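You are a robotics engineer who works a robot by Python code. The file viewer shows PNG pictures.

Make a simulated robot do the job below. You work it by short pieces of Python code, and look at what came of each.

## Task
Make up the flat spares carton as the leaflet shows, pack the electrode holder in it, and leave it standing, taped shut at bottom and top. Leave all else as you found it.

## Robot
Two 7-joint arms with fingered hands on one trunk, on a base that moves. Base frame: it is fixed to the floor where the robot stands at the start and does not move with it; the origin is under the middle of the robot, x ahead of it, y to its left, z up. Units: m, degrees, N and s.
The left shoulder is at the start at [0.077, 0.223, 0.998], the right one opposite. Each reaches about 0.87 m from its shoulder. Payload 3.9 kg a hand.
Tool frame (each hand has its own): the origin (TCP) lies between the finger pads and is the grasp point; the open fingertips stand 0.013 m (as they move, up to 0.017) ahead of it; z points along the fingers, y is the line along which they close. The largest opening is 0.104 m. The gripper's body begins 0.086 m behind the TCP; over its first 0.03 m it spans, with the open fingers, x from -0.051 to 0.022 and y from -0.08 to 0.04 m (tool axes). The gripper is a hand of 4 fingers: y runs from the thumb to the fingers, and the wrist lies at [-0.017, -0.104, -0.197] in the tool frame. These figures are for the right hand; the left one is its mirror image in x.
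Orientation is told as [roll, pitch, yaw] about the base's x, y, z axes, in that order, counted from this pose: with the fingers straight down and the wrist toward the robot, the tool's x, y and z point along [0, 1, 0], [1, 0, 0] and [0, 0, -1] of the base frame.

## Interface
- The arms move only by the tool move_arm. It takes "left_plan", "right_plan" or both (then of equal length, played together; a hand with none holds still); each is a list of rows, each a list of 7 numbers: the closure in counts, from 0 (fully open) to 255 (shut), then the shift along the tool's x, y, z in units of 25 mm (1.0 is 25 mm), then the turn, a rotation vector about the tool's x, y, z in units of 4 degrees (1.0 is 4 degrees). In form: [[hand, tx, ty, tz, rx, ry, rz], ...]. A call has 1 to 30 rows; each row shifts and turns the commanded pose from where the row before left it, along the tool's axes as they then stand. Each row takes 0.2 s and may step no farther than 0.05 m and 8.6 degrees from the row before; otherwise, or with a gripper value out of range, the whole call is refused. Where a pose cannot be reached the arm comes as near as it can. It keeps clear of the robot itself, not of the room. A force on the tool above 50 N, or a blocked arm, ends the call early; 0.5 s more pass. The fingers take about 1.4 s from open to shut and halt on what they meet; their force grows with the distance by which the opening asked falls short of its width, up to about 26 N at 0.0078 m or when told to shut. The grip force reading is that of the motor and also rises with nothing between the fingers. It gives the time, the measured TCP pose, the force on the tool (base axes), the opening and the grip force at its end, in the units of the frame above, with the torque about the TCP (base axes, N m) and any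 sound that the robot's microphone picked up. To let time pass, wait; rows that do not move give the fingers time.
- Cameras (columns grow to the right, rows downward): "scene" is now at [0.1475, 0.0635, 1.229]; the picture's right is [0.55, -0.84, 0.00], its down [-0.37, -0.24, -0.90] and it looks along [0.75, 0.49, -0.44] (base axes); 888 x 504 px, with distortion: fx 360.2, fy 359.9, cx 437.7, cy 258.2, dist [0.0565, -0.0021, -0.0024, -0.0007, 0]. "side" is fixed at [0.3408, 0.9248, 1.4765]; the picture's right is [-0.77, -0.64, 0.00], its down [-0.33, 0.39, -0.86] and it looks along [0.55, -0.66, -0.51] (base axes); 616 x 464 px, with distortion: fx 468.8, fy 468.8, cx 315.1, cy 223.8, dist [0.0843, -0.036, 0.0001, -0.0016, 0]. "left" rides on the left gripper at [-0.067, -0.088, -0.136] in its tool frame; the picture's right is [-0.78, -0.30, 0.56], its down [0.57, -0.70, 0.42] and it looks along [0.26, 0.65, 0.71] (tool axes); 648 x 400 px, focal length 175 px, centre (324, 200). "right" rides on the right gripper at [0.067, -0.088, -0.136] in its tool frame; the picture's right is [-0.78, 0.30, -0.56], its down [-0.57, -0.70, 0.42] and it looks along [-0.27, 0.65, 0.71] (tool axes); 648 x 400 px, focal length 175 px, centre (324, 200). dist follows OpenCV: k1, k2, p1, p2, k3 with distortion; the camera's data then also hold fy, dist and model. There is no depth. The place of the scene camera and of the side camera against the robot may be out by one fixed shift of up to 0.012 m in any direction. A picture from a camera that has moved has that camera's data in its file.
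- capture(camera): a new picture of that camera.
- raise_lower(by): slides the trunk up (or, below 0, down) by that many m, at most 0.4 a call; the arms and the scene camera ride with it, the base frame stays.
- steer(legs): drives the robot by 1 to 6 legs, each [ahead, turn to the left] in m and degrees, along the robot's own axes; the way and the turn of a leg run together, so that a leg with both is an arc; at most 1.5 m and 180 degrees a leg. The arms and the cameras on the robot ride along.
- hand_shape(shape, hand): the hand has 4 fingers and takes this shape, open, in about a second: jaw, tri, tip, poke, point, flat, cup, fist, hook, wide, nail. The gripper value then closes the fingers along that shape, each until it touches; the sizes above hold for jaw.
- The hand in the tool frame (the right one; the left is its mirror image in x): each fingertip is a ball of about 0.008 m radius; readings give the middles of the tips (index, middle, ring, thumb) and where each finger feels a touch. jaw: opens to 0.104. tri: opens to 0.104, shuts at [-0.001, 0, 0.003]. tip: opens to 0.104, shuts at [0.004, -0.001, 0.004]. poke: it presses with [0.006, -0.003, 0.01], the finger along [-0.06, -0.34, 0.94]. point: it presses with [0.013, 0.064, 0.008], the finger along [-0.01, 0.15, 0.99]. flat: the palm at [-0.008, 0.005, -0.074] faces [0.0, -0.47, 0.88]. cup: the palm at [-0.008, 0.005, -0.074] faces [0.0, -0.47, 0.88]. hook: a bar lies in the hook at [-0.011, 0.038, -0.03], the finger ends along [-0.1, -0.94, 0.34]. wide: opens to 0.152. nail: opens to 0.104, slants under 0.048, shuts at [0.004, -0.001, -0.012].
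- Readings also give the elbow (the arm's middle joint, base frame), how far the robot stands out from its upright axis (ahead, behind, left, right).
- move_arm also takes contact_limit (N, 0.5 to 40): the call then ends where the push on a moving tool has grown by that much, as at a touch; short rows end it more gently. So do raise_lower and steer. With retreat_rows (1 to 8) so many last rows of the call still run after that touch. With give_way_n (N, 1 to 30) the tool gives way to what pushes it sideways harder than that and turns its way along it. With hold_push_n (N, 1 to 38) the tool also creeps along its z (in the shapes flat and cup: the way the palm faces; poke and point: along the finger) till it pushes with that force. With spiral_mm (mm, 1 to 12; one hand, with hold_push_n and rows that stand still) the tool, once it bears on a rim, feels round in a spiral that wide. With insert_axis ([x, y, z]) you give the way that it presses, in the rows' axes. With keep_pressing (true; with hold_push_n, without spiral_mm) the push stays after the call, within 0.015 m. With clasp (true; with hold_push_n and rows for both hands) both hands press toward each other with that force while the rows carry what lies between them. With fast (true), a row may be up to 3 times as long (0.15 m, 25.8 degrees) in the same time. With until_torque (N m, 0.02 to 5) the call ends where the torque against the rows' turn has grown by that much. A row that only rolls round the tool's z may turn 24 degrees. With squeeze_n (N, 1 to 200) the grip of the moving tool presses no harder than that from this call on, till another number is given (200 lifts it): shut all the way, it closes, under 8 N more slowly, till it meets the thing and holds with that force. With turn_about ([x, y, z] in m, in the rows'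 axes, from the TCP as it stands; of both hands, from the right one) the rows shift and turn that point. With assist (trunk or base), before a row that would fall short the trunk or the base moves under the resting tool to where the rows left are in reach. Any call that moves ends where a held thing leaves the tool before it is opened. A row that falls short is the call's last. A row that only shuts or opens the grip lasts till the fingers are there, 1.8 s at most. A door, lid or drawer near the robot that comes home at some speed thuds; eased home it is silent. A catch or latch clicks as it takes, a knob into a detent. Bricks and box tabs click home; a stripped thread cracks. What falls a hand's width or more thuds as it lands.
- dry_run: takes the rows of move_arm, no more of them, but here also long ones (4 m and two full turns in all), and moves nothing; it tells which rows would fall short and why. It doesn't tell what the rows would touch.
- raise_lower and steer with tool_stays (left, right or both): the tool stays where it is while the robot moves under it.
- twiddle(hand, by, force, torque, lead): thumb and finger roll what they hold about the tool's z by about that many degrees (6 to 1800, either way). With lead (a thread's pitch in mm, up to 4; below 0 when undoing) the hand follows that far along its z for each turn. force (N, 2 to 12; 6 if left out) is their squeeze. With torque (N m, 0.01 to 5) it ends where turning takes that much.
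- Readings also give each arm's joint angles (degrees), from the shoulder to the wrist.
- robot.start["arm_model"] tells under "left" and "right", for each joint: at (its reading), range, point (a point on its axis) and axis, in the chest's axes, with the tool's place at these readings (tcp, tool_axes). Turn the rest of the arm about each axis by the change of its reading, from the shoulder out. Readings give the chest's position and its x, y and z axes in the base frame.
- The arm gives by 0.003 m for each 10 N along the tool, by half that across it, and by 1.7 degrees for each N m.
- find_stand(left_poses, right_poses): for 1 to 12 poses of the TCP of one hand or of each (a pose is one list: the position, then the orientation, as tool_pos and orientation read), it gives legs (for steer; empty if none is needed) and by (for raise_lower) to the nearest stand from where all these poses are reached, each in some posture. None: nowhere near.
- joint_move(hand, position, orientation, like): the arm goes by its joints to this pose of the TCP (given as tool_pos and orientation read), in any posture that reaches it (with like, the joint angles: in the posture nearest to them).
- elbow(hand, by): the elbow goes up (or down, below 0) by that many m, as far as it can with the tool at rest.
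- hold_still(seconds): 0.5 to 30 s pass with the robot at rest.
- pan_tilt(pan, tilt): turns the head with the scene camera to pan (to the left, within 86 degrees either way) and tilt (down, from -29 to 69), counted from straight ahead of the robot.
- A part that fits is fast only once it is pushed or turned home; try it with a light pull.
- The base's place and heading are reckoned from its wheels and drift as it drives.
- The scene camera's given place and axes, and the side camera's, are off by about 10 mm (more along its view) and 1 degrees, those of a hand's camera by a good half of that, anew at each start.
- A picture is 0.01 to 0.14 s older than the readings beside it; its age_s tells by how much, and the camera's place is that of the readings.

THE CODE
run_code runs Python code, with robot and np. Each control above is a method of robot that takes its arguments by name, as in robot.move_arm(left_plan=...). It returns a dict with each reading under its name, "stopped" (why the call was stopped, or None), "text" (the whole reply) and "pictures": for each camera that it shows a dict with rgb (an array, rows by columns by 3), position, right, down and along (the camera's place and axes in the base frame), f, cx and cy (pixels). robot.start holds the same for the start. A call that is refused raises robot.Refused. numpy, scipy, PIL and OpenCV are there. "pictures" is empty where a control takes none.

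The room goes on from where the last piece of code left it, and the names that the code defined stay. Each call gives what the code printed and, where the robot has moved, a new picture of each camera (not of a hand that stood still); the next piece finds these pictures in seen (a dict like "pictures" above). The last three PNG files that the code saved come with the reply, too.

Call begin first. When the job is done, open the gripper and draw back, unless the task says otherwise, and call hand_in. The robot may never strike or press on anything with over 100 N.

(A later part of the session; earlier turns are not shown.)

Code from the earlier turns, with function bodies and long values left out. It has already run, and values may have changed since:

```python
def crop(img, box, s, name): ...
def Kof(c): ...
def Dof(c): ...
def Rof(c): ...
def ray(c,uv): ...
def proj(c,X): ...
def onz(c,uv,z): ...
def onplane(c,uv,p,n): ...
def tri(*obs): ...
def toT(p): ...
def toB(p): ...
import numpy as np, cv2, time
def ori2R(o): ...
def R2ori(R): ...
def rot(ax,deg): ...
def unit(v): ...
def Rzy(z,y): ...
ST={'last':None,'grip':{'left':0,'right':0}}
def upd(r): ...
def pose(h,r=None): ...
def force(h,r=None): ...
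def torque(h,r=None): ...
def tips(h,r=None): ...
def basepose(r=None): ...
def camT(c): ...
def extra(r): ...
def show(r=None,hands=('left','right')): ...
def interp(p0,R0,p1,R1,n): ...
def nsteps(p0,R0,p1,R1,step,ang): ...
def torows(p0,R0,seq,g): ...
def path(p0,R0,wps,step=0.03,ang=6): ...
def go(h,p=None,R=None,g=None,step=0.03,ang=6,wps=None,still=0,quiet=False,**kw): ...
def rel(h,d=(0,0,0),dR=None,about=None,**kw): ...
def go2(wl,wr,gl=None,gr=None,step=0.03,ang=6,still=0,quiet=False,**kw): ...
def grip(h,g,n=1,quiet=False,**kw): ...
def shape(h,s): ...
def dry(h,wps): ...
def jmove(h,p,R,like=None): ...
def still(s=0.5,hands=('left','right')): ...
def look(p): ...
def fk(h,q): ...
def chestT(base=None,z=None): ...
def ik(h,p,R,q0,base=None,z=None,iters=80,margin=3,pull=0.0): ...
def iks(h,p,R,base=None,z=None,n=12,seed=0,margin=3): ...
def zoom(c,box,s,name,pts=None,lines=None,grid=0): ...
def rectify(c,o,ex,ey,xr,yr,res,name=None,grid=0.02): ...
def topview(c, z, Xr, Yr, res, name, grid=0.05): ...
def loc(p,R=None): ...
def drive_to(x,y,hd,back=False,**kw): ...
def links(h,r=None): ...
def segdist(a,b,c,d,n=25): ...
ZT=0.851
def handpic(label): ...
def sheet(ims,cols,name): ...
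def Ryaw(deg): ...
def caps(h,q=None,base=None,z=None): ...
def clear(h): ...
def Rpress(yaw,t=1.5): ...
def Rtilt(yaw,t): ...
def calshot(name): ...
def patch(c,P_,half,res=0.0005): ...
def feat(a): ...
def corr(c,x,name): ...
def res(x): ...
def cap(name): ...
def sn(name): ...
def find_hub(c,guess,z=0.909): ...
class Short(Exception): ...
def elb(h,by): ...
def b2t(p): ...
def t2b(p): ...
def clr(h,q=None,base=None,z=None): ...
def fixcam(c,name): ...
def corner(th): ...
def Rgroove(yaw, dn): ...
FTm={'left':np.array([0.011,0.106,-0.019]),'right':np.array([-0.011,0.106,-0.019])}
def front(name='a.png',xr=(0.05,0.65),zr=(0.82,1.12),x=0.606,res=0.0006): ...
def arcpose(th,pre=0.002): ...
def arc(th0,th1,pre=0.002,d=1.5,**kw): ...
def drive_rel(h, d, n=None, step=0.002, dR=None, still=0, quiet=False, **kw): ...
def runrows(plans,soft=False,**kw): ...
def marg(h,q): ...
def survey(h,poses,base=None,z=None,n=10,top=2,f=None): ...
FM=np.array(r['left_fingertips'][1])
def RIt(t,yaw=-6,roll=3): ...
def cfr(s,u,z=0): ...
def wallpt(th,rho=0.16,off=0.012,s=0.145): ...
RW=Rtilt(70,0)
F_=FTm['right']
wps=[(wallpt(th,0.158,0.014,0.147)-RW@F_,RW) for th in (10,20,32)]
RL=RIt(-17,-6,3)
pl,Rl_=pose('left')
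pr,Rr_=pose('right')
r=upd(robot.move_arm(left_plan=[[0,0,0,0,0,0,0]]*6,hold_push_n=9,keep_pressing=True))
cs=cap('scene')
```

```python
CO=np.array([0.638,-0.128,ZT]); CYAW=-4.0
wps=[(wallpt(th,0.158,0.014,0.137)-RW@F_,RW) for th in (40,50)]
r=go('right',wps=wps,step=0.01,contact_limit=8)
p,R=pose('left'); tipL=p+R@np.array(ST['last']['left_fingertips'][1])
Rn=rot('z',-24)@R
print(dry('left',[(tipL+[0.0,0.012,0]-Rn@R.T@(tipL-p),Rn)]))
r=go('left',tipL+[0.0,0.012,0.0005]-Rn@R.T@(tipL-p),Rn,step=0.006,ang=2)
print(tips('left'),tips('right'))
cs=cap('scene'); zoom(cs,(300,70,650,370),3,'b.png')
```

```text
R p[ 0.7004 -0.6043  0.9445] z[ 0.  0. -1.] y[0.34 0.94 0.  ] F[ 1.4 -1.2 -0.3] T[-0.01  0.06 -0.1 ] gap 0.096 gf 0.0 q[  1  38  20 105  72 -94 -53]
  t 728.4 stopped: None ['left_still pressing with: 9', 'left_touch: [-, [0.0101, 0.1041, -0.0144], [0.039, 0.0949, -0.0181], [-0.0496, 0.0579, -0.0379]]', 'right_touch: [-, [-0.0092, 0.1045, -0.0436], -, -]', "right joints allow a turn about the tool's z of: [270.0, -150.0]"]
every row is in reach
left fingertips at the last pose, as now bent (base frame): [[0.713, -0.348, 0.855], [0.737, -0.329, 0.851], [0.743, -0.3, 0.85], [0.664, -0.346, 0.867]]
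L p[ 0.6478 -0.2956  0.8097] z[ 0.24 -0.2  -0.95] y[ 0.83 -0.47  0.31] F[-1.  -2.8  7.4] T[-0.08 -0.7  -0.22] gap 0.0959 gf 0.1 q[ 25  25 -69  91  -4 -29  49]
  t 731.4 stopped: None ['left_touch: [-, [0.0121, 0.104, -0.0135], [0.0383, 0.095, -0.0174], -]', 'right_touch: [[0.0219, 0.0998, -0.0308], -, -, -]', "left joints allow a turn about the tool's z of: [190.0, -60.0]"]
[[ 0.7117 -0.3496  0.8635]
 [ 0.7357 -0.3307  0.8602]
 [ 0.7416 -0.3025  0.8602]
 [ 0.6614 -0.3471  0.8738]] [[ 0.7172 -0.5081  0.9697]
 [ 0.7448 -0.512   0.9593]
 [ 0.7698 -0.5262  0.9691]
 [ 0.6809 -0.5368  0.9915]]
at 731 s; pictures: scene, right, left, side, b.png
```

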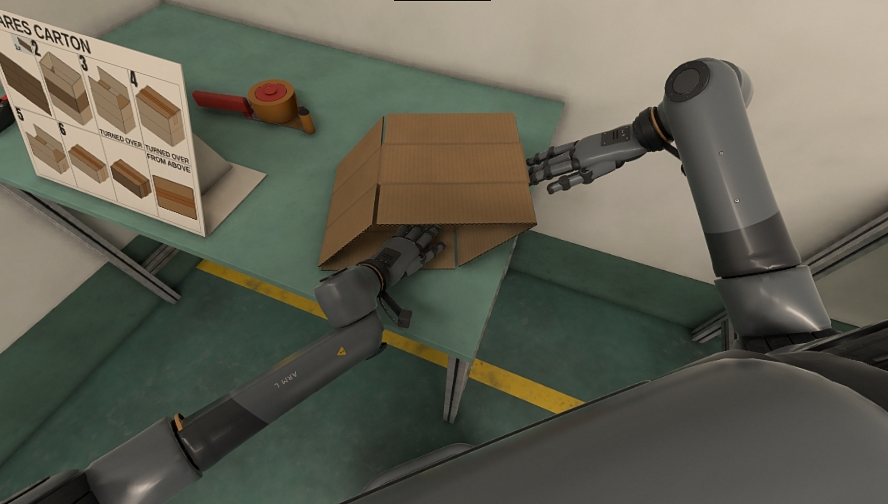

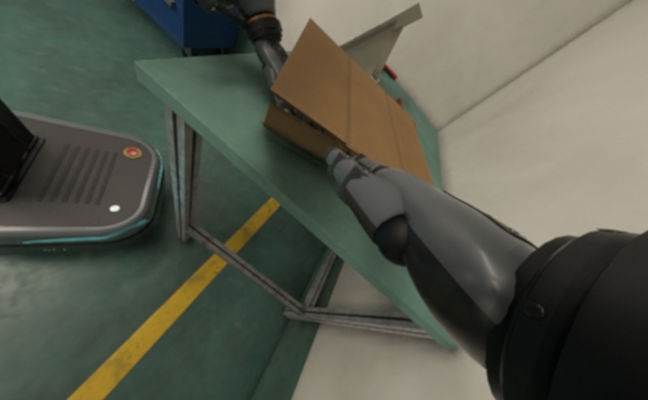

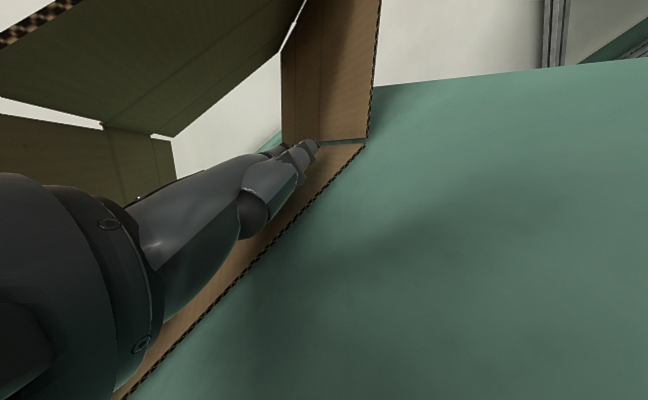

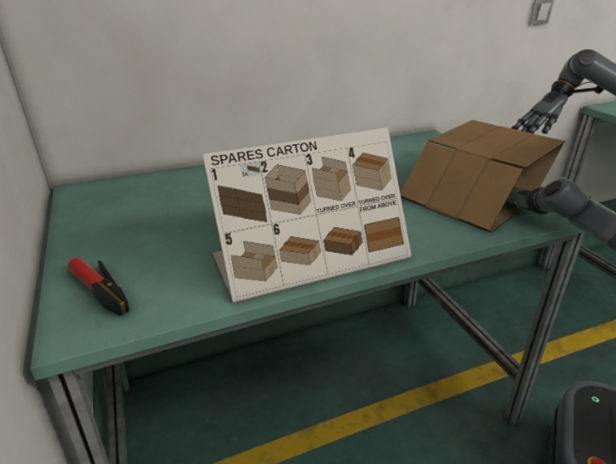

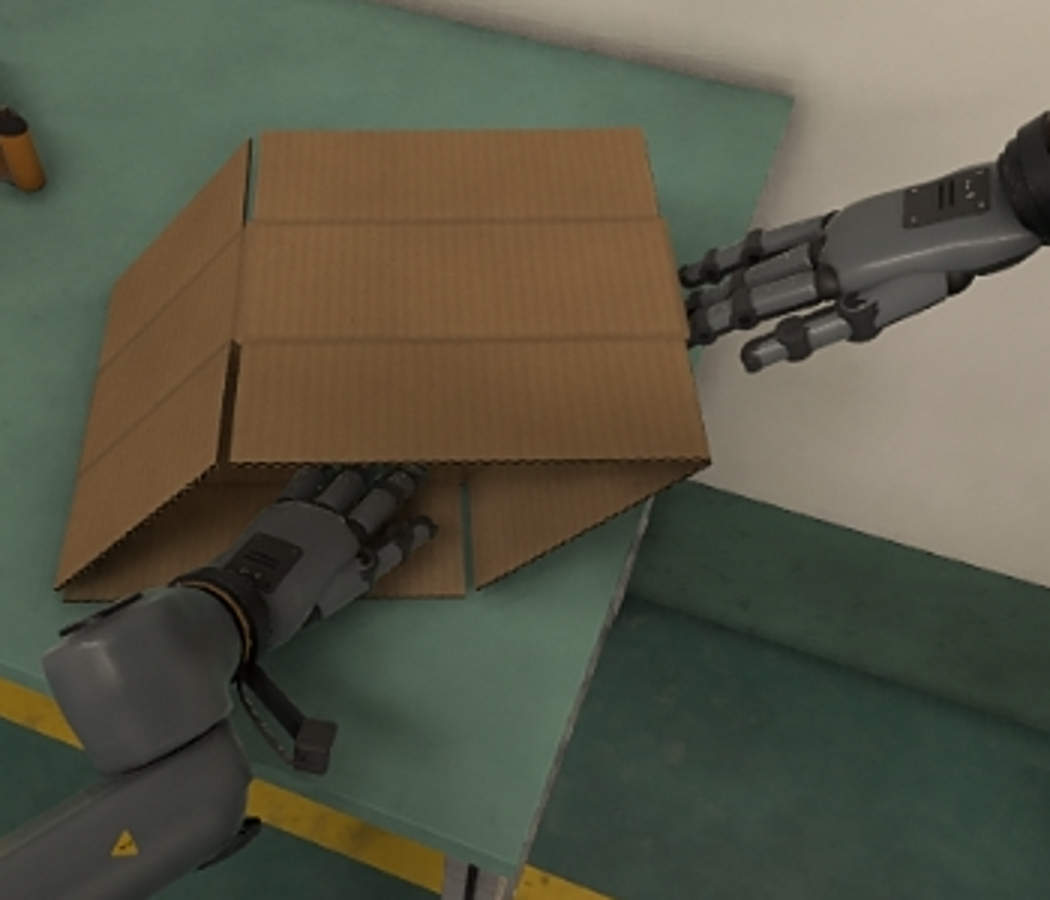

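```python
r=upd(robot.move_arm(left_plan=[[0,0,0,0,0,0,0]]*4,hold_push_n=10,keep_pressing=True))
CO=np.array([0.639,-0.120,ZT]); CYAW=-4.0
wps=[(wallpt(th,0.153,0.014,0.14)-RW@F_,RW) for th in (60,70,80,92)]
r=go('right',wps=wps,step=0.01,contact_limit=8,still=2)
print(tips('left'),tips('right'))
cs=cap('scene'); zoom(cs,(280,40,630,340),3,'b.png')
```

```text
R p[ 0.7156 -0.4936  0.9884] z[ 0. -0. -1.] y[ 0.34  0.94 -0.  ] F[-0.5 -1.1 -1. ] T[-0.04  0.02 -0.04] gap 0.0 gf 0.0 q[  9  36   9 113  66 -94 -37]
  t 738.2 stopped: None ['left_mean force: [0.42, -1.92, 9.85]', 'left_still pressing with: 10', 'left_touch: [-, [0.0123, 0.104, -0.015], [0.039, 0.0952, -0.0183], -]', 'right_mean force: [-0.45, -1.24, -0.41]', 'right_touch: [-, [-0.0072, 0.1113, -0.0151], -, -]', "right joints allow a turn about the tool's z of: [150.0, -160.0]"]
[[ 0.7113 -0.3495  0.8616]
 [ 0.737  -0.3318  0.8596]
 [ 0.7414 -0.3025  0.8584]
 [ 0.6609 -0.3468  0.8714]] [[ 0.7324 -0.3982  1.0118]
 [ 0.761  -0.4013  1.0037]
 [ 0.7853 -0.4159  1.0128]
 [ 0.6965 -0.4261  1.0354]]
at 738 s; pictures: scene, right, side, b.png
```

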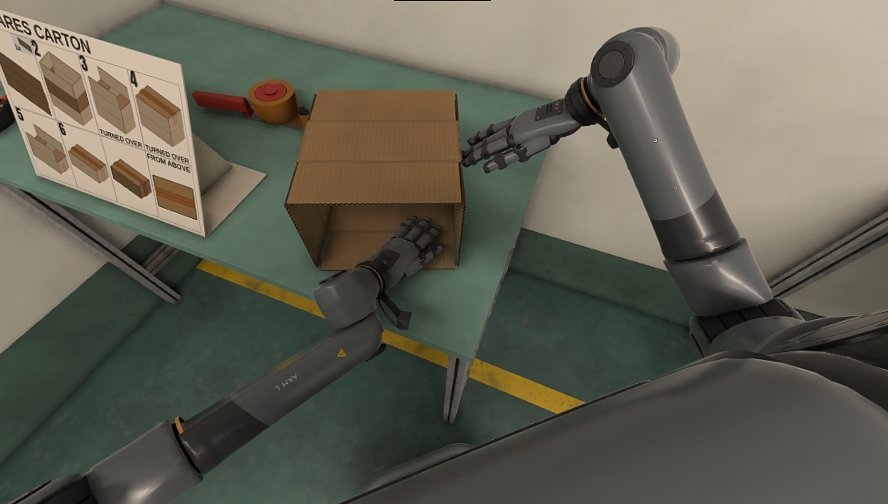

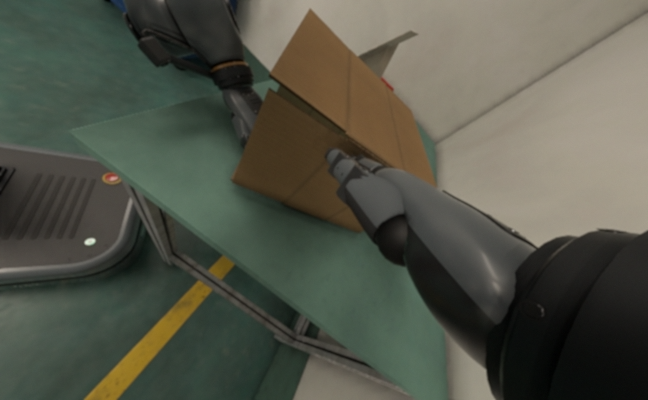

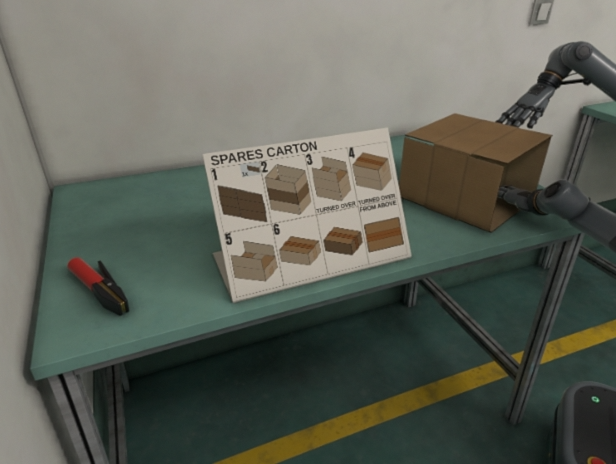

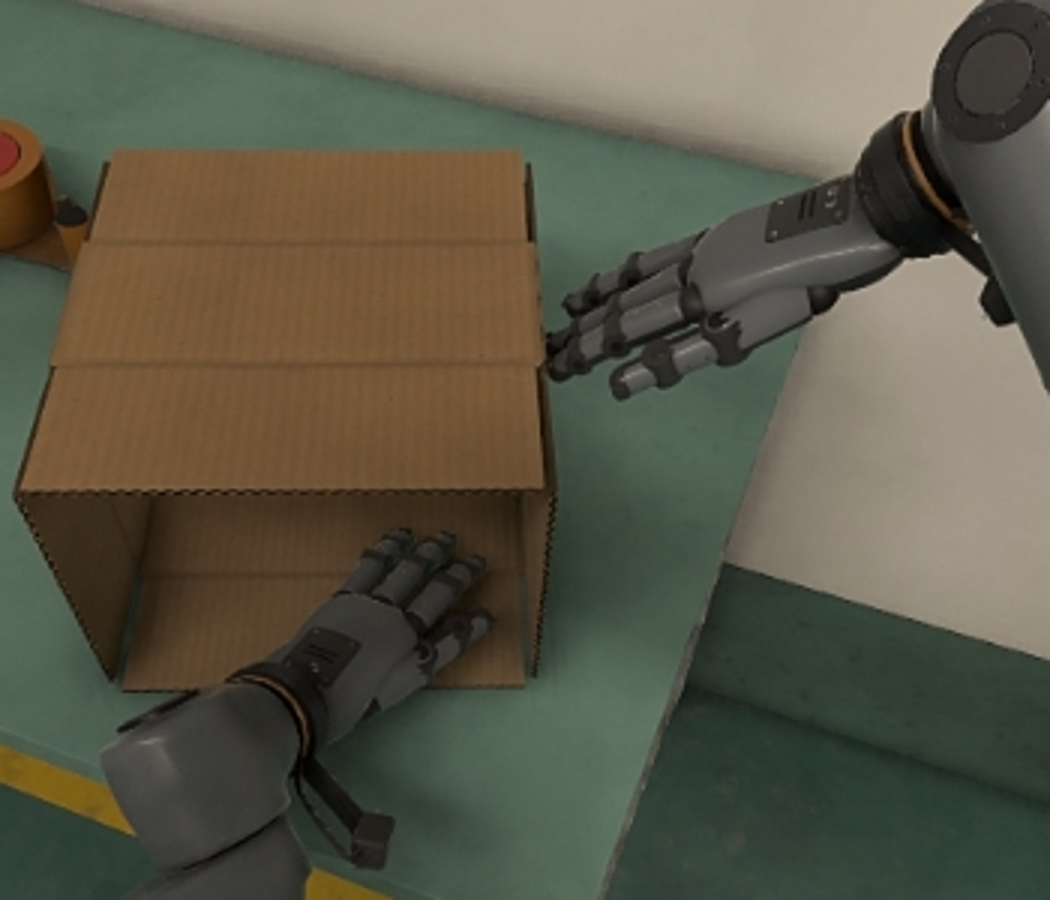

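```python
def tube_theta(c,name='a.png'):
    rectify(c,cfr(0,0,0),cfr(0,1,0)-cfr(0,0,0),[0,0,1],(-0.12,0.40),(-0.02,0.24),0.0005,name,grid=0.02)
wps=[(wallpt(th,0.153,0.014,0.14)-RW@F_,RW) for th in (104,)]
r=go('right',wps=wps,step=0.01,contact_limit=8,still=2)
cs=cap('scene'); tube_theta(cs,'a.png')
wps=[(wallpt(th,0.153,0.014,0.14)-RW@F_,RW) for th in (90,75)]
r=go('right',wps=wps,step=0.01,still=4)
cs=cap('scene'); tube_theta(cs,'b.png')
```

```text
R p[ 0.7151 -0.4594  0.9842] z[-0.  0. -1.] y[0.35 0.94 0.  ] F[-0.5  0.7 -0.5] T[ 0.03  0.   -0.04] gap 0.0 gf 0.0 q[ 11  34   5 114  63 -93 -34]
  t 741.2 stopped: None ['left_mean force: [-0.25, -1.61, 10.35]', 'left_still pressing with: 10', 'left_touch: [-, [0.0113, 0.103, -0.0144], [0.0397, 0.0949, -0.02], -]', 'right_mean force: [-0.21, -0.99, 0.37]', 'right_touch: [-, [-0.0078, 0.1142, -0.0178], -, -]', "right joints allow a turn about the tool's z of: [140.0, -170.0]"]
R p[ 0.7103 -0.5356  0.9789] z[-0.  0. -1.] y[0.34 0.94 0.  ] F[ 1.2 -0.8  0.4] T[-0.01  0.01 -0.03] gap 0.0 gf 0.1 q[  6  37  14 111  69 -95 -43]
  t 744.3 stopped: None ['left_mean force: [-0.02, -0.87, 10.5]', 'left_still pressing with: 10', 'left_touch: [-, [0.0119, 0.1027, -0.0142], [0.0386, 0.0949, -0.0184], -]', 'right_mean force: [-0.02, 0.05, 0.06]', "right joints allow a turn about the tool's z of: [160.0, -160.0]"]
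at 744 s; pictures: scene, right, side, a.png, b.png
```

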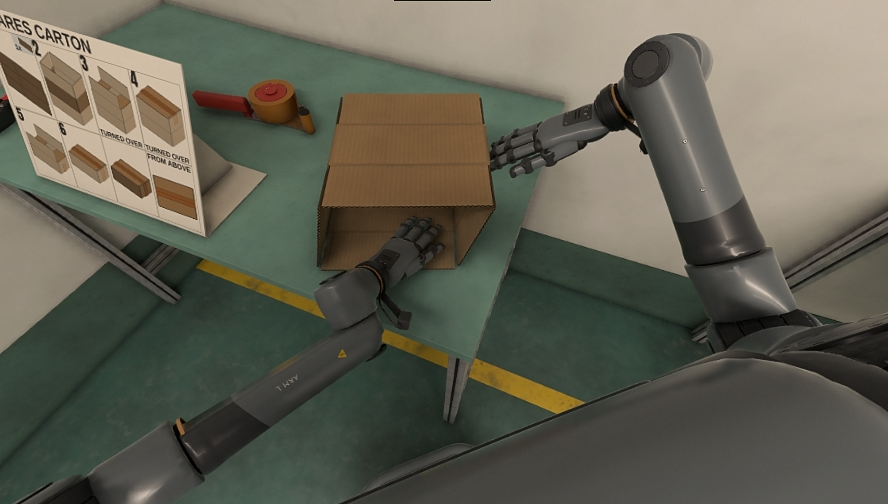

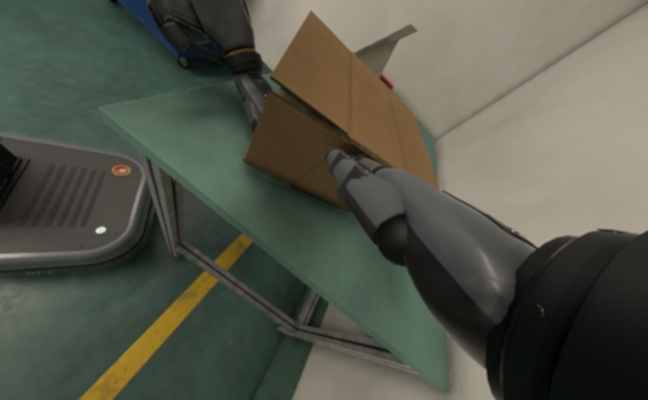

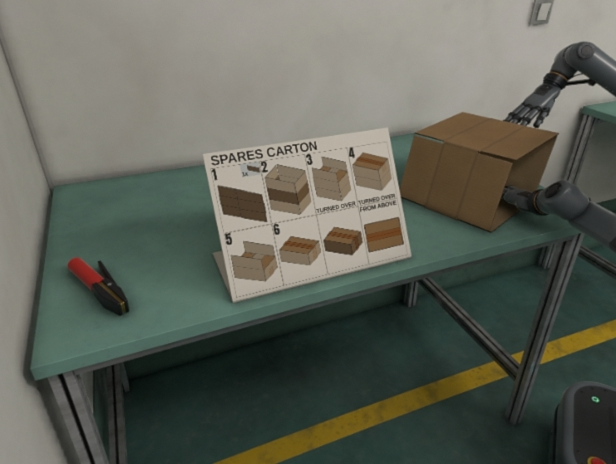

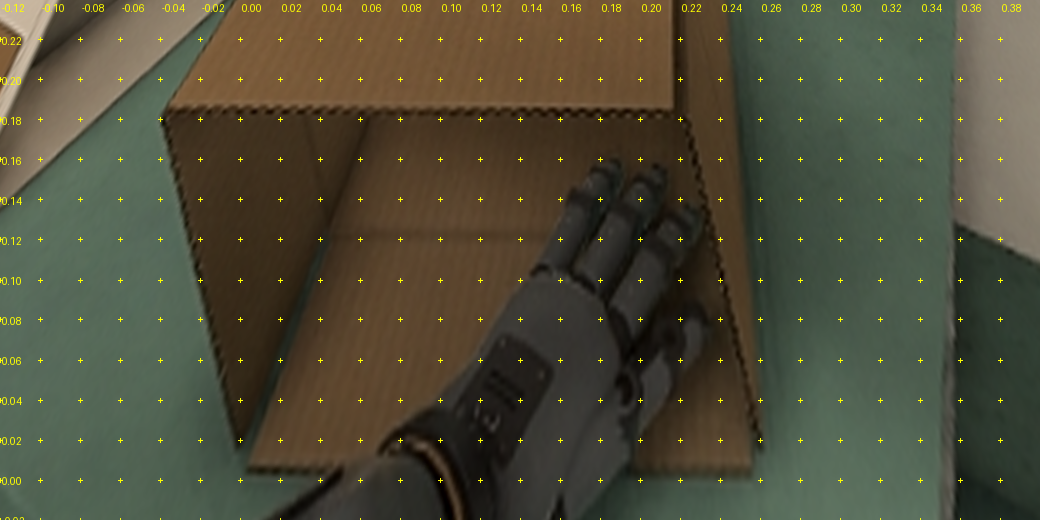

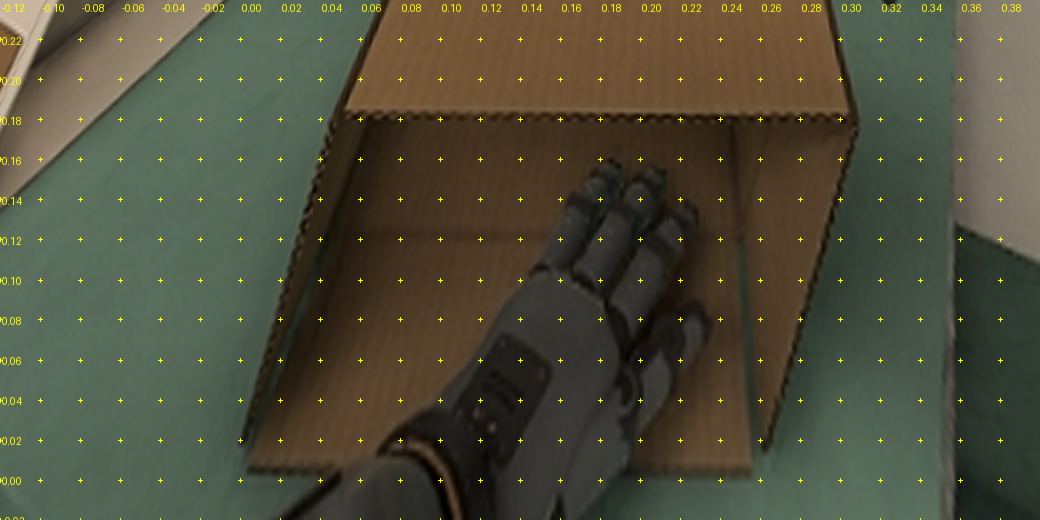

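```python
wps=[(wallpt(th,0.153,0.014,0.14)-RW@F_,RW) for th in (85,95,105,112,118)]
r=go('right',wps=wps,step=0.012,contact_limit=6,still=2)
cs=cap('scene'); tube_theta(cs,'a.png')
wps=[(wallpt(th,0.153,0.014,0.14)-RW@F_,RW) for th in (105,90,78)]
r=go('right',wps=wps,step=0.01,still=4)
cs=cap('scene'); tube_theta(cs,'b.png')
```

```text
R p[ 0.7183 -0.4247  0.9764] z[ 0. -0. -1.] y[0.35 0.94 0.  ] F[-0.8 -0.8 -0.6] T[ 0.07 -0.01  0.  ] gap 0.0 gf 0.1 q[ 12  32   0 113  59 -90 -32]
  t 749.8 stopped: None ['left_mean force: [-0.69, -0.9, 9.76]', 'left_still pressing with: 10', 'left_touch: [-, [0.0122, 0.1036, -0.0136], [0.0394, 0.0965, -0.0187], -]', 'right_mean force: [-0.16, -0.24, 0.6]', 'right_touch: [-, [-0.0065, 0.1144, -0.0167], -, -]', "right joints allow a turn about the tool's z of: [140.0, -170.0]"]
R p[ 0.7116 -0.5294  0.9804] z[ 0. -0. -1.] y[ 0.35  0.94 -0.  ] F[0.3 0.5 0.3] T[-0.01  0.02 -0.03] gap 0.0 gf 0.0 q[  6  37  13 111  68 -94 -42]
  t 753.6 stopped: None ['left_mean force: [-0.05, -0.66, 9.99]', 'left_still pressing with: 10', 'left_touch: [-, [0.0123, 0.1034, -0.0138], [0.0389, 0.0951, -0.0181], -]', 'right_mean force: [-0.01, 0.0, -0.18]', "right joints allow a turn about the tool's z of: [160.0, -160.0]"]
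at 754 s; pictures: scene, right, side, a.png, b.png
```

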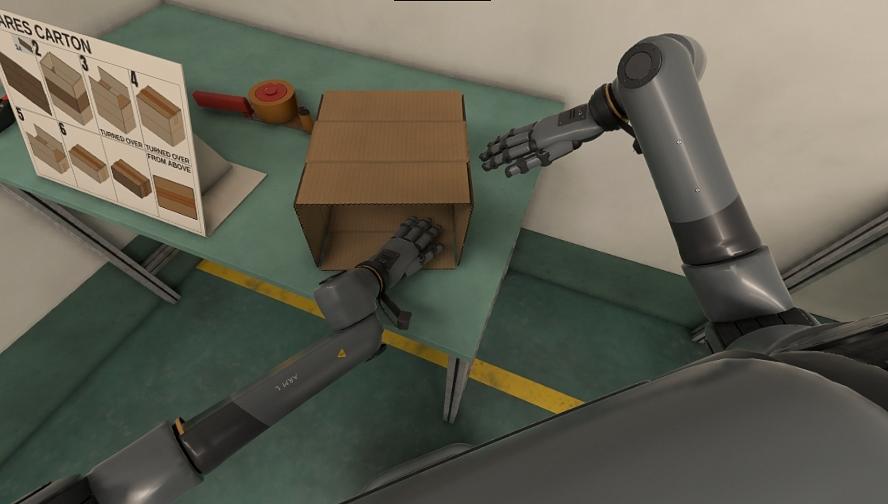

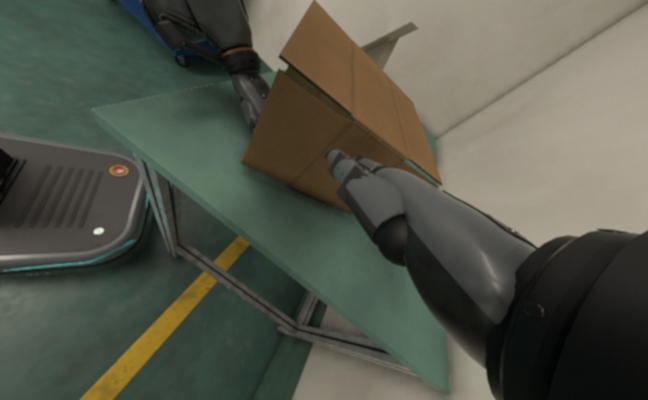

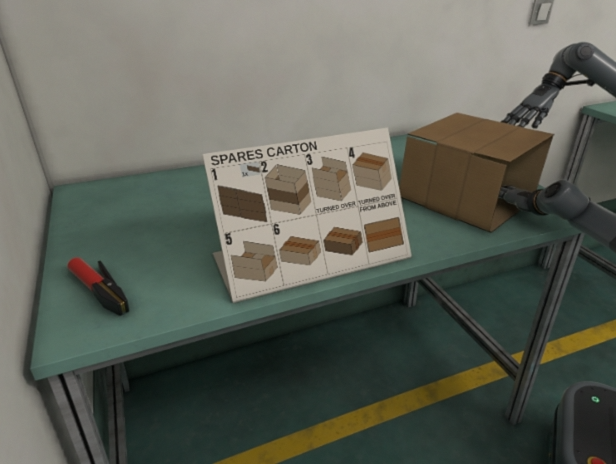

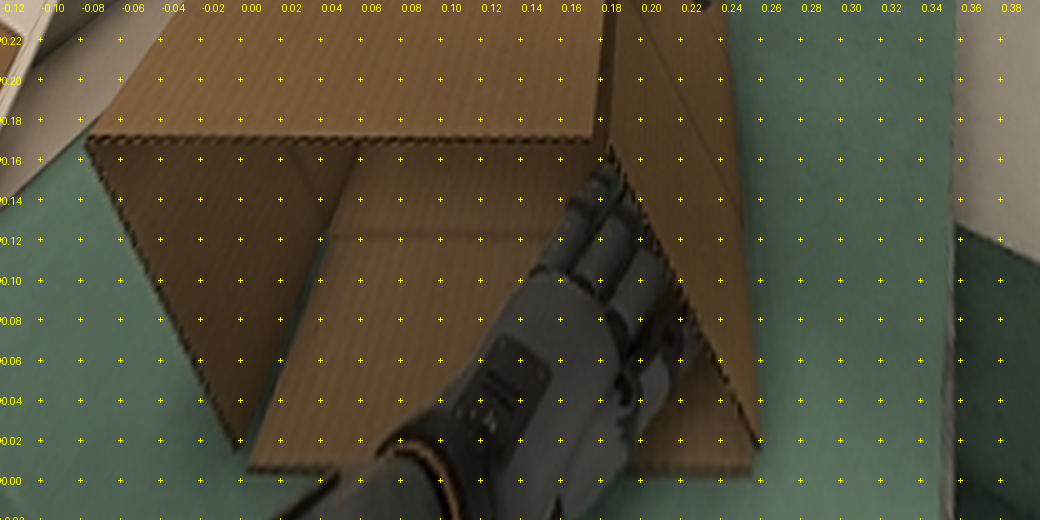

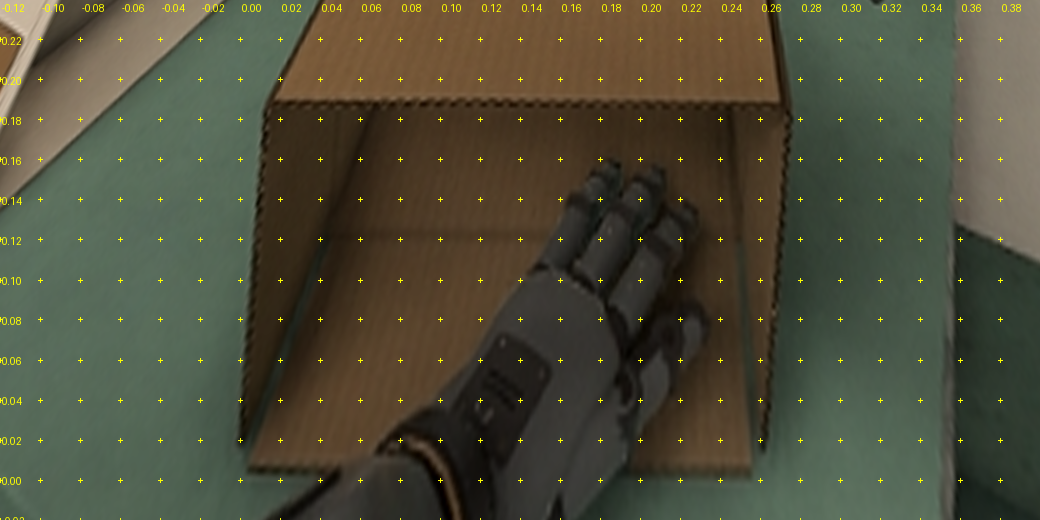

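```python
wps=[(wallpt(th,0.153,0.014,0.14)-RW@F_,RW) for th in (90,100,110,118,124)]
r=go('right',wps=wps,step=0.012,contact_limit=6,still=2)
cs=cap('scene'); tube_theta(cs,'a.png')
wps=[(wallpt(th,0.153,0.014,0.14)-RW@F_,RW) for th in (110,95,78)]
r=go('right',wps=wps,step=0.01,still=6)
cs=cap('scene'); tube_theta(cs,'b.png')
```

```text
R p[ 0.7187 -0.4112  0.9697] z[-0.  0. -1.] y[0.34 0.94 0.  ] F[-0.2 -0.3  1.5] T[ 0.09 -0.01  0.  ] gap 0.0 gf 0.1 q[ 13  31  -2 112  58 -89 -31]
  t 759.5 stopped: None ['left_mean force: [-0.56, -0.11, 10.03]', 'left_still pressing with: 10', 'left_touch: [-, [0.0122, 0.1042, -0.0138], [0.0393, 0.0953, -0.0187], -]', 'right_mean force: [-0.06, -1.04, -0.05]', 'right_touch: [-, [-0.0074, 0.1191, -0.0248], -, -]', "right joints allow a turn about the tool's z of: [140.0, -170.0]"]
R p[ 0.7119 -0.5287  0.9799] z[-0.  0. -1.] y[0.34 0.94 0.  ] F[-0.4  0.9  0. ] T[-0.01  0.03  0.02] gap 0.0 gf 0.1 q[  6  37  13 111  68 -95 -42]
  t 764.0 stopped: None ['left_mean force: [0.14, -0.43, 9.85]', 'left_still pressing with: 10', 'left_touch: [-, [0.0121, 0.1041, -0.0143], [0.0391, 0.0956, -0.0188], -]', 'right_mean force: [-0.01, 0.02, -0.11]', "right joints allow a turn about the tool's z of: [160.0, -160.0]"]
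at 764 s; pictures: scene, side, a.png, b.png
```

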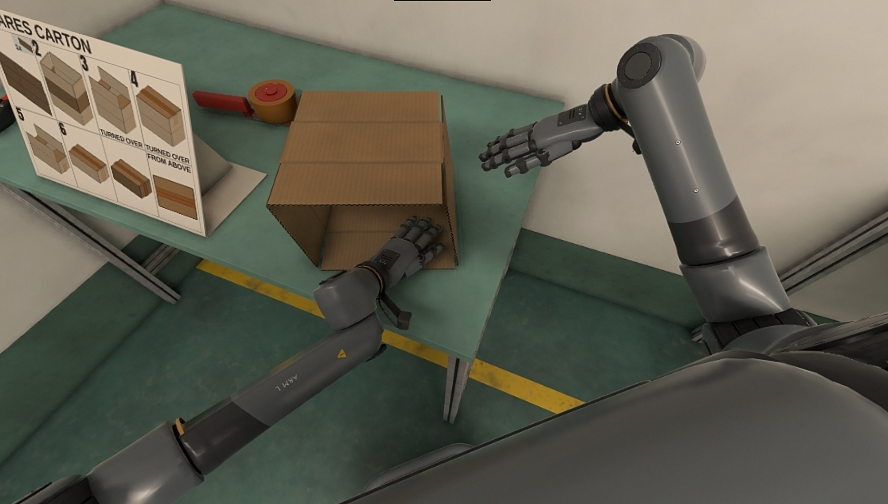

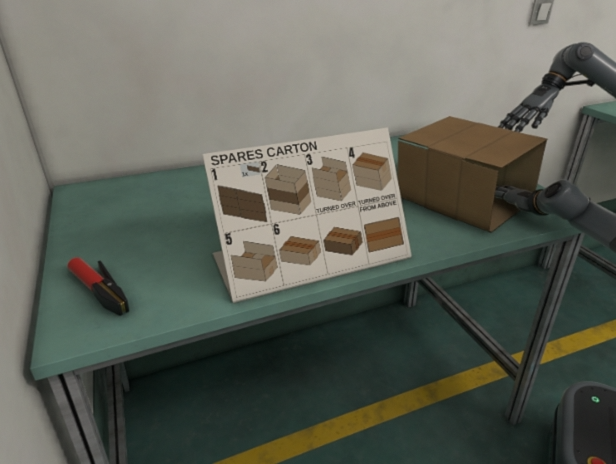

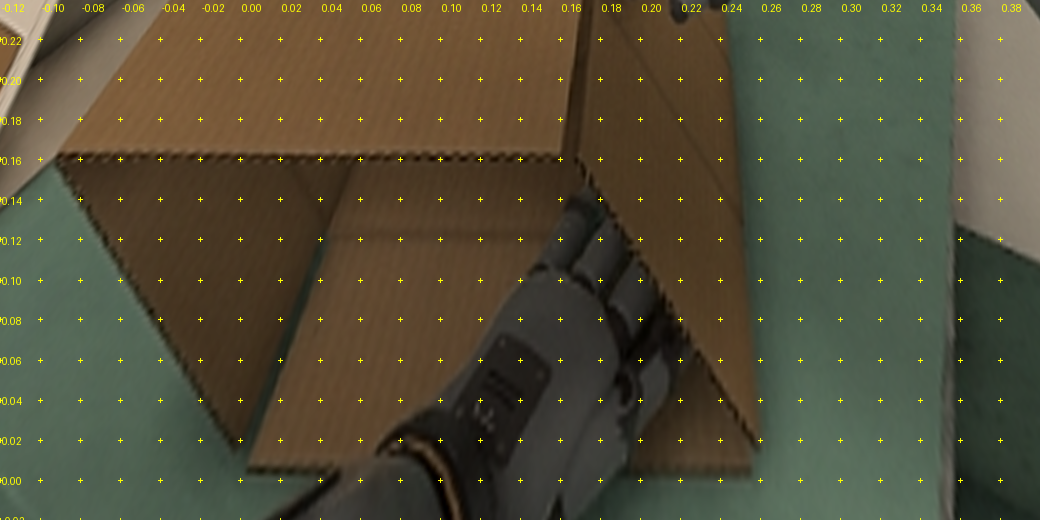

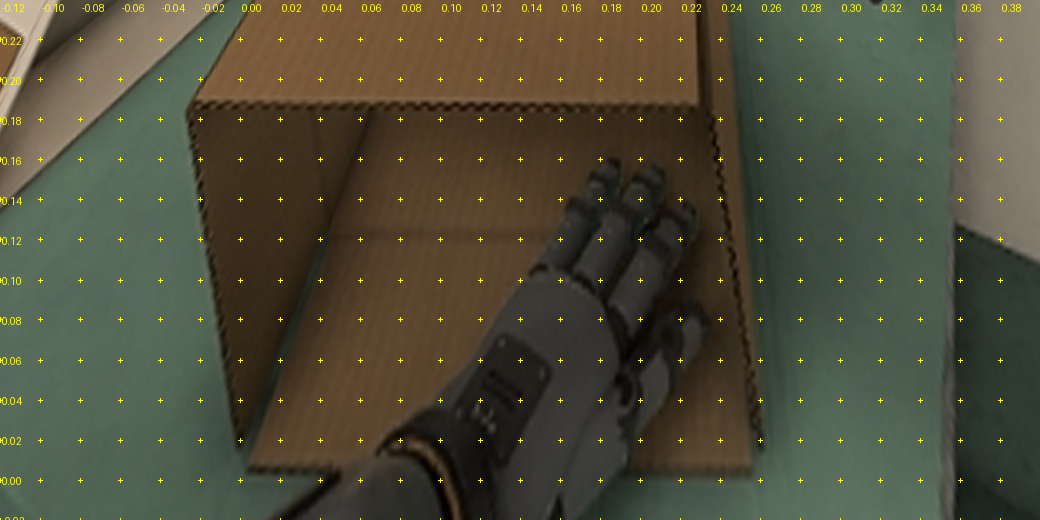

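```python
def lwallpt(th,rho=0.155,off=0.011,s=0.14):
    t=np.radians(th); return cfr(s,-0.002+rho*np.cos(t)-off*np.sin(t),0.002+rho*np.sin(t)+off*np.cos(t))
for yaw,t in ((60,35),(45,35),(30,35),(45,25),(20,25)):
    R=Rtilt(yaw,t)
    ps=[(cfr(0.14,0.2,0.22)-R@F_,R),(cfr(0.14,-0.06,0.22)-R@F_,R),(lwallpt(105)-R@F_,R),(lwallpt(64)-R@F_,R)]
    print(yaw,t,survey('right',ps,n=8,top=3))
```

```text
60 35 [(12, [60, 63, -43, 107, 87, -103, 7], [67, 40, -56, 90, 76, -96, 13], 0.11, 0.206), (3, [77, 70, -67, 85, -84, 91, 166], [104, 44, -114, 70, -57, 66, 168], 0.11, 0.206), (3, [52, 55, -31, 106, 79, -112, 6], [62, 35, -48, 90, 69, -103, 11], 0.11, 0.206)]
45 35 [(12, [60, 63, -43, 110, 87, -103, 25], [67, 40, -57, 93, 76, -97, 31], 0.11, 0.206), (3, [52, 55, -32, 110, 80, -112, 24], [62, 35, -49, 92, 69, -102, 29], 0.11, 0.206), (-1, [131, 62, -144, 91, -43, 60, 169], [121, 33, -144, 75, -24, 53, 169], 0.108, 0.205)]
30 35 [(14, [68, 65, -52, 90, -92, 98, -158], [74, 39, -61, 72, -101, 92, -151], 0.108, 0.206), (14, [86, 71, -78, 91, -79, 86, -158], [87, 44, -83, 72, -83, 81, -151], 0.108, 0.206), (11, [60, 62, -43, 112, 87, -104, 43], [68, 38, -57, 94, 76, -97, 49], 0.108, 0.206)]
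45 25 [(21, [50, 69, -37, 120, 82, -93, 25], [60, 45, -55, 104, 68, -88, 34], 0.126, 0.2), (4, [38, 49, -19, 118, 67, -111, 20], [50, 34, -41, 103, 56, -100, 28], 0.126, 0.2), (-1, [-58, 142, 60, 111, 114, -57, 17], [-63, 144, 61, 122, 94, -39, 40], 0.284, 0.244)]
20 25 [(31, [86, 77, -80, 103, -85, 76, -141], [87, 48, -85, 84, -92, 72, -131], 0.12, 0.2), (19, [55, 67, -43, 124, 78, -95, 57], [64, 42, -60, 105, 65, -91, 65], 0.12, 0.2), (19, [56, 65, -39, 102, -103, 96, -143], [65, 40, -53, 85, -115, 91, -135], 0.12, 0.2)]
at 764 s; pictures: none, as the robot has not moved
```

```python
RH=Rtilt(45,25)
p,R=pose('right')
w=[(cfr(0.14,0.31,0.215)-RW@F_,RW),(cfr(0.14,0.15,0.225)-RH@F_,RH),(cfr(0.14,-0.065,0.22)-RH@F_,RH)]
d=dry('right',w+[(cfr(0.14,-0.065,0.165)-RH@F_,RH)]); print(d)
if 'every row' in d:
    r=go('right',wps=w); print(clr('right'),tips('right'))
```

```text
every row is in reach
right fingertips at the last pose, as now bent (base frame): [[0.756, -0.05, 1.023], [0.781, -0.065, 1.014], [0.797, -0.088, 1.023], [0.721, -0.051, 1.06]]
R p[ 0.7002 -0.1297  1.0969] z[-0.3  -0.3  -0.91] y[ 0.64  0.64 -0.42] F[-0.7 -0.2  0.4] T[-0.03  0.    0.02] gap 0.0 gf 0.0 q[ 73  22 -50  82  65 -97  34]
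  t 768.2 stopped: None ['left_still pressing with: 10', 'left_touch: [-, [0.0118, 0.104, -0.0148], [0.0391, 0.0952, -0.0188], -]', "right joints allow a turn about the tool's z of: [90.0, -70.0]"]
('palm', 0.121, 0.543, 'palm', 0.271) [[ 0.7571 -0.049   1.0781]
 [ 0.7806 -0.0648  1.0706]
 [ 0.7971 -0.0876  1.0785]
 [ 0.7215 -0.0503  1.1159]]
at 768 s; pictures: scene, right, side
```

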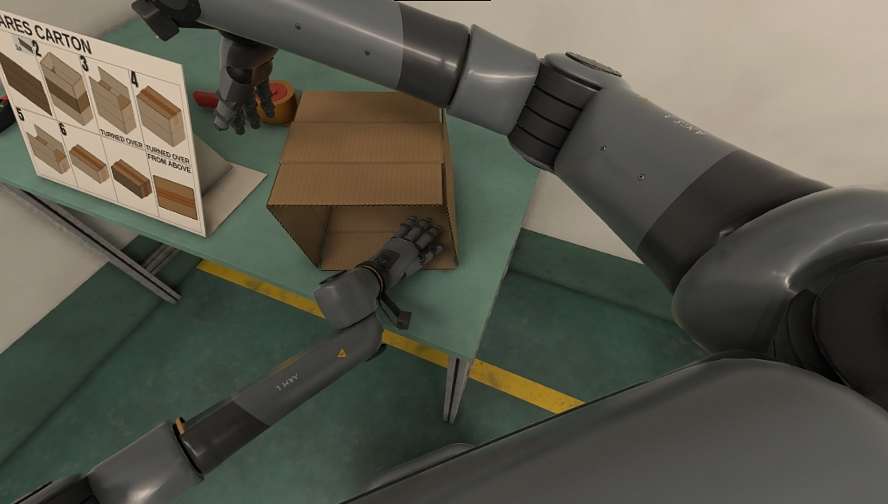

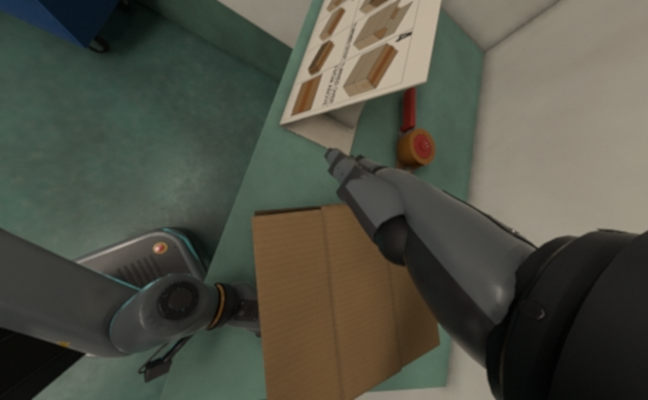

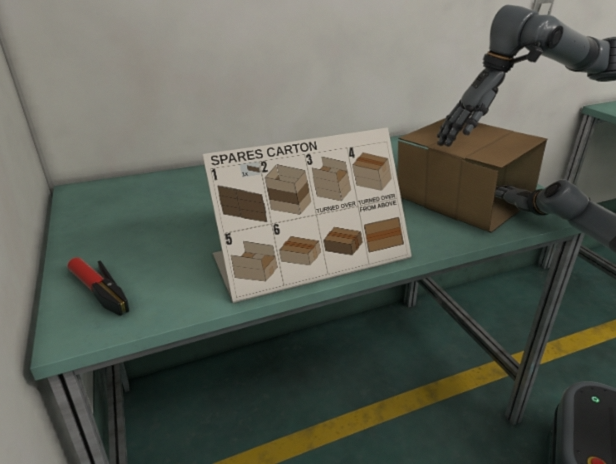

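```python
def lw(th): 
    t=np.radians(th); return cfr(0.13,0.178*np.cos(t)-0.043,0.178*np.sin(t)-0.023)-RH@F_
r=go('right',cfr(0.13,-0.08,0.155)-RH@F_,RH,step=0.015,contact_limit=4)
r=go('right',wps=[(lw(th),RH) for th in (95,85,76,69)],step=0.012,contact_limit=6,still=2)
cs=cap('scene'); tube_theta(cs,'a.png')
r=go('right',wps=[(lw(th),RH) for th in (80,90,102)],step=0.01,still=6)
cs=cap('scene'); tube_theta(cs,'b.png')
```

```text
R p[ 0.6934 -0.1155  1.0331] z[-0.3  -0.3  -0.91] y[ 0.64  0.64 -0.42] F[ 0.5 -0.7 -0.3] T[ 0.01 -0.02 -0.01] gap 0.0 gf 0.0 q[ 69  19 -55  80  60 -92  34]
  t 771.4 stopped: None ['left_still pressing with: 10', 'left_touch: [-, [0.0114, 0.1031, -0.0145], [0.0385, 0.0943, -0.018], -]', "right joints allow a turn about the tool's z of: [80.0, -60.0]"]
R p[ 0.6841 -0.2158  1.022 ] z[-0.3  -0.3  -0.91] y[ 0.64  0.64 -0.42] F[-0.3 -0.2  0.2] T[0.03 0.01 0.06] gap 0.0 gf 0.0 q[ 57  36 -51 100  62 -94  35]
  t 776.3 stopped: None ['left_mean force: [0.8, -0.72, 9.53]', 'left_still pressing with: 10', 'left_touch: [-, [0.0124, 0.1037, -0.0139], [0.0391, 0.0951, -0.0178], -]', 'right_mean force: [-0.04, 0.52, 0.36]', 'right_touch: [-, -, [-0.0437, 0.0931, -0.0187], -]', "right joints allow a turn about the tool's z of: [130.0, -100.0]"]
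R p[ 0.693  -0.1144  1.0307] z[-0.3  -0.3  -0.91] y[ 0.64  0.64 -0.42] F[-0.1 -0.3  0.5] T[-0.02  0.02 -0.01] gap 0.0 gf 0.0 q[ 68  19 -55  80  60 -91  34]
  t 780.4 stopped: None ['left_mean force: [-1.73, 0.14, 9.95]', 'left_still pressing with: 10', 'left_touch: [-, [0.0129, 0.1042, -0.0147], [0.039, 0.0962, -0.0191], -]', 'right_mean force: [0.28, -0.15, 0.0]', "right joints allow a turn about the tool's z of: [80.0, -60.0]"]
at 780 s; pictures: scene, right, side, a.png, b.png
```

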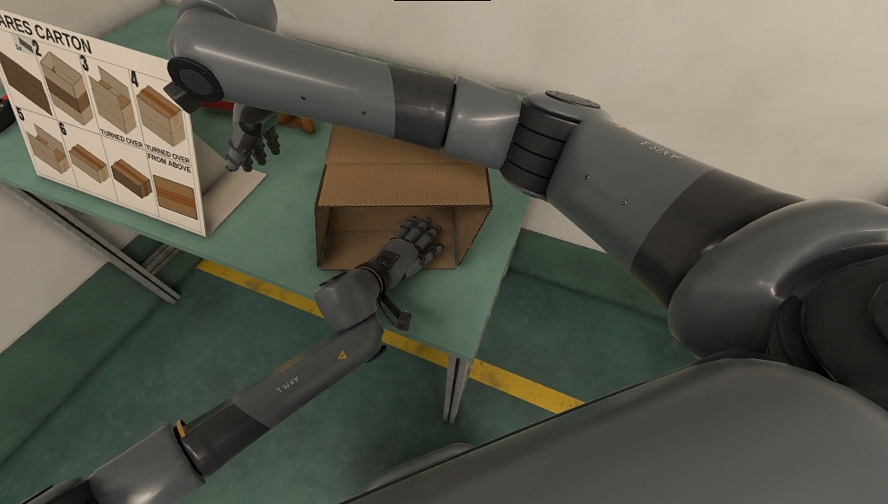

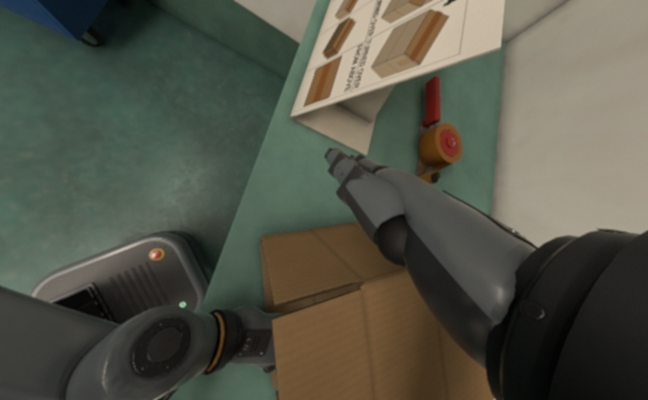

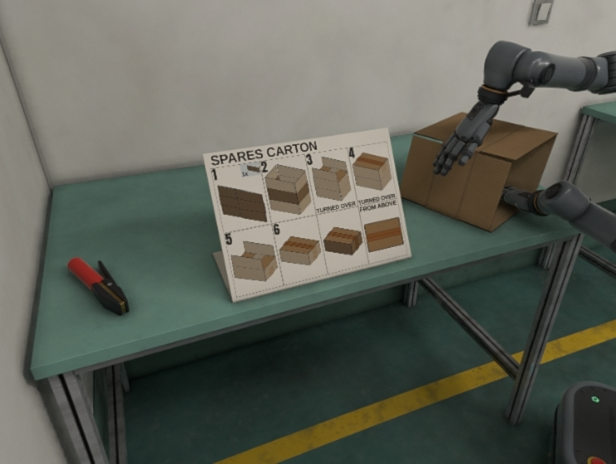

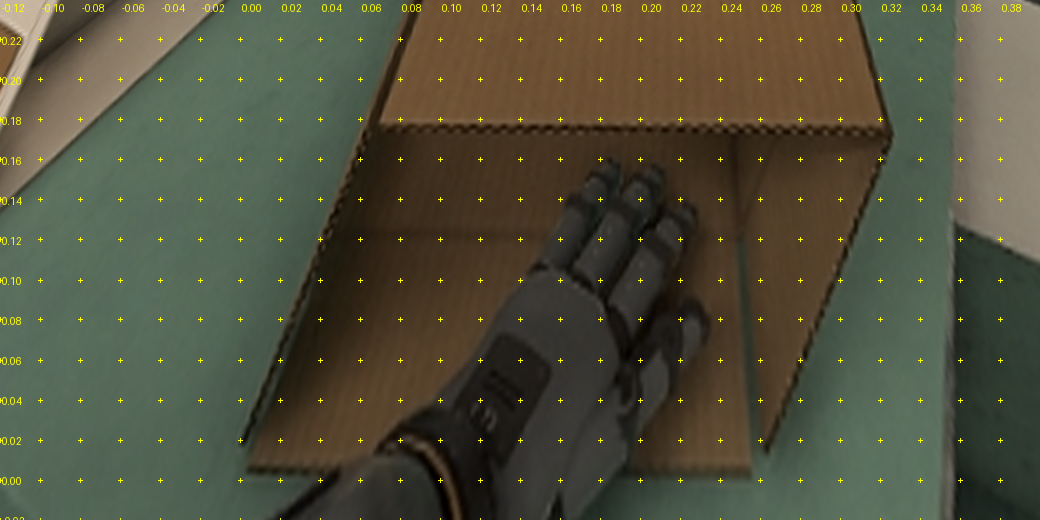

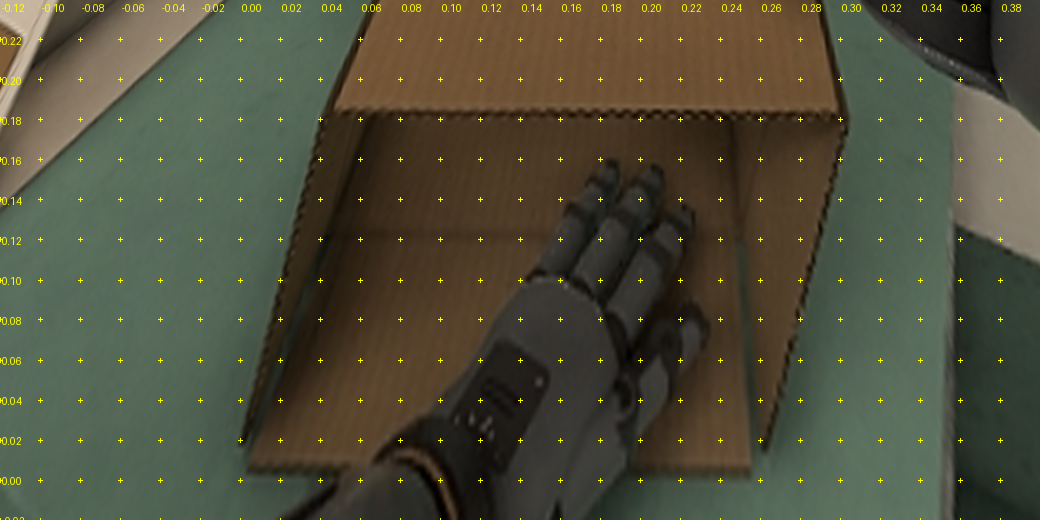

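```python
r=go('right',wps=[(cfr(0.13,-0.07,0.225)-RH@F_,RH),(cfr(0.14,0.2,0.23)-RH@F_,RH),(cfr(0.14,0.35,0.21)-RW@F_,RW),(wallpt(68,0.153,0.014,0.14)-RW@F_,RW)])
def push_to(th):
    ths=list(np.linspace(75,th,4))
    r=go('right',wps=[(wallpt(t,0.153,0.014,0.14)-RW@F_,RW) for t in ths],step=0.012,contact_limit=6,still=2,quiet=True)
    tube_theta(cap('scene'),'a.png')
    r=go('right',wps=[(wallpt(t,0.153,0.014,0.14)-RW@F_,RW) for t in ths[::-1][1:]],step=0.01,still=6)
    tube_theta(cap('scene'),'b.png')
push_to(97)
```

```text
R p[ 0.7075 -0.5544  0.9703] z[ 0.   -0.01 -1.  ] y[ 0.34  0.94 -0.  ] F[-0.9 -0.2  0.4] T[-0.01  0.02 -0.02] gap 0.0 gf 0.1 q[ -1  68   1 110  92 -68 -41]
  t 785.5 stopped: None ['left_still pressing with: 10', 'left_touch: [-, [0.0122, 0.1016, -0.0128], [0.0388, 0.0939, -0.0179], -]', "right joints allow a turn about the tool's z of: [130.0, -150.0]"]
R p[ 0.7099 -0.5361  0.9805] z[ 0. -0. -1.] y[ 0.34  0.94 -0.  ] F[-0.5  0.4  0.4] T[ 0.02  0.02 -0.01] gap 0.0 gf 0.0 q[  1  68   0 111  92 -69 -38]
  t 792.4 stopped: None ['left_mean force: [-1.29, 0.74, 9.47]', 'left_still pressing with: 10', 'left_touch: [-, [0.0125, 0.1038, -0.0152], [0.0388, 0.0966, -0.0199], -]', 'right_mean force: [0.3, 0.06, -0.14]', "right joints allow a turn about the tool's z of: [130.0, -160.0]"]
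at 792 s; pictures: scene, right, side, a.png, b.png
```

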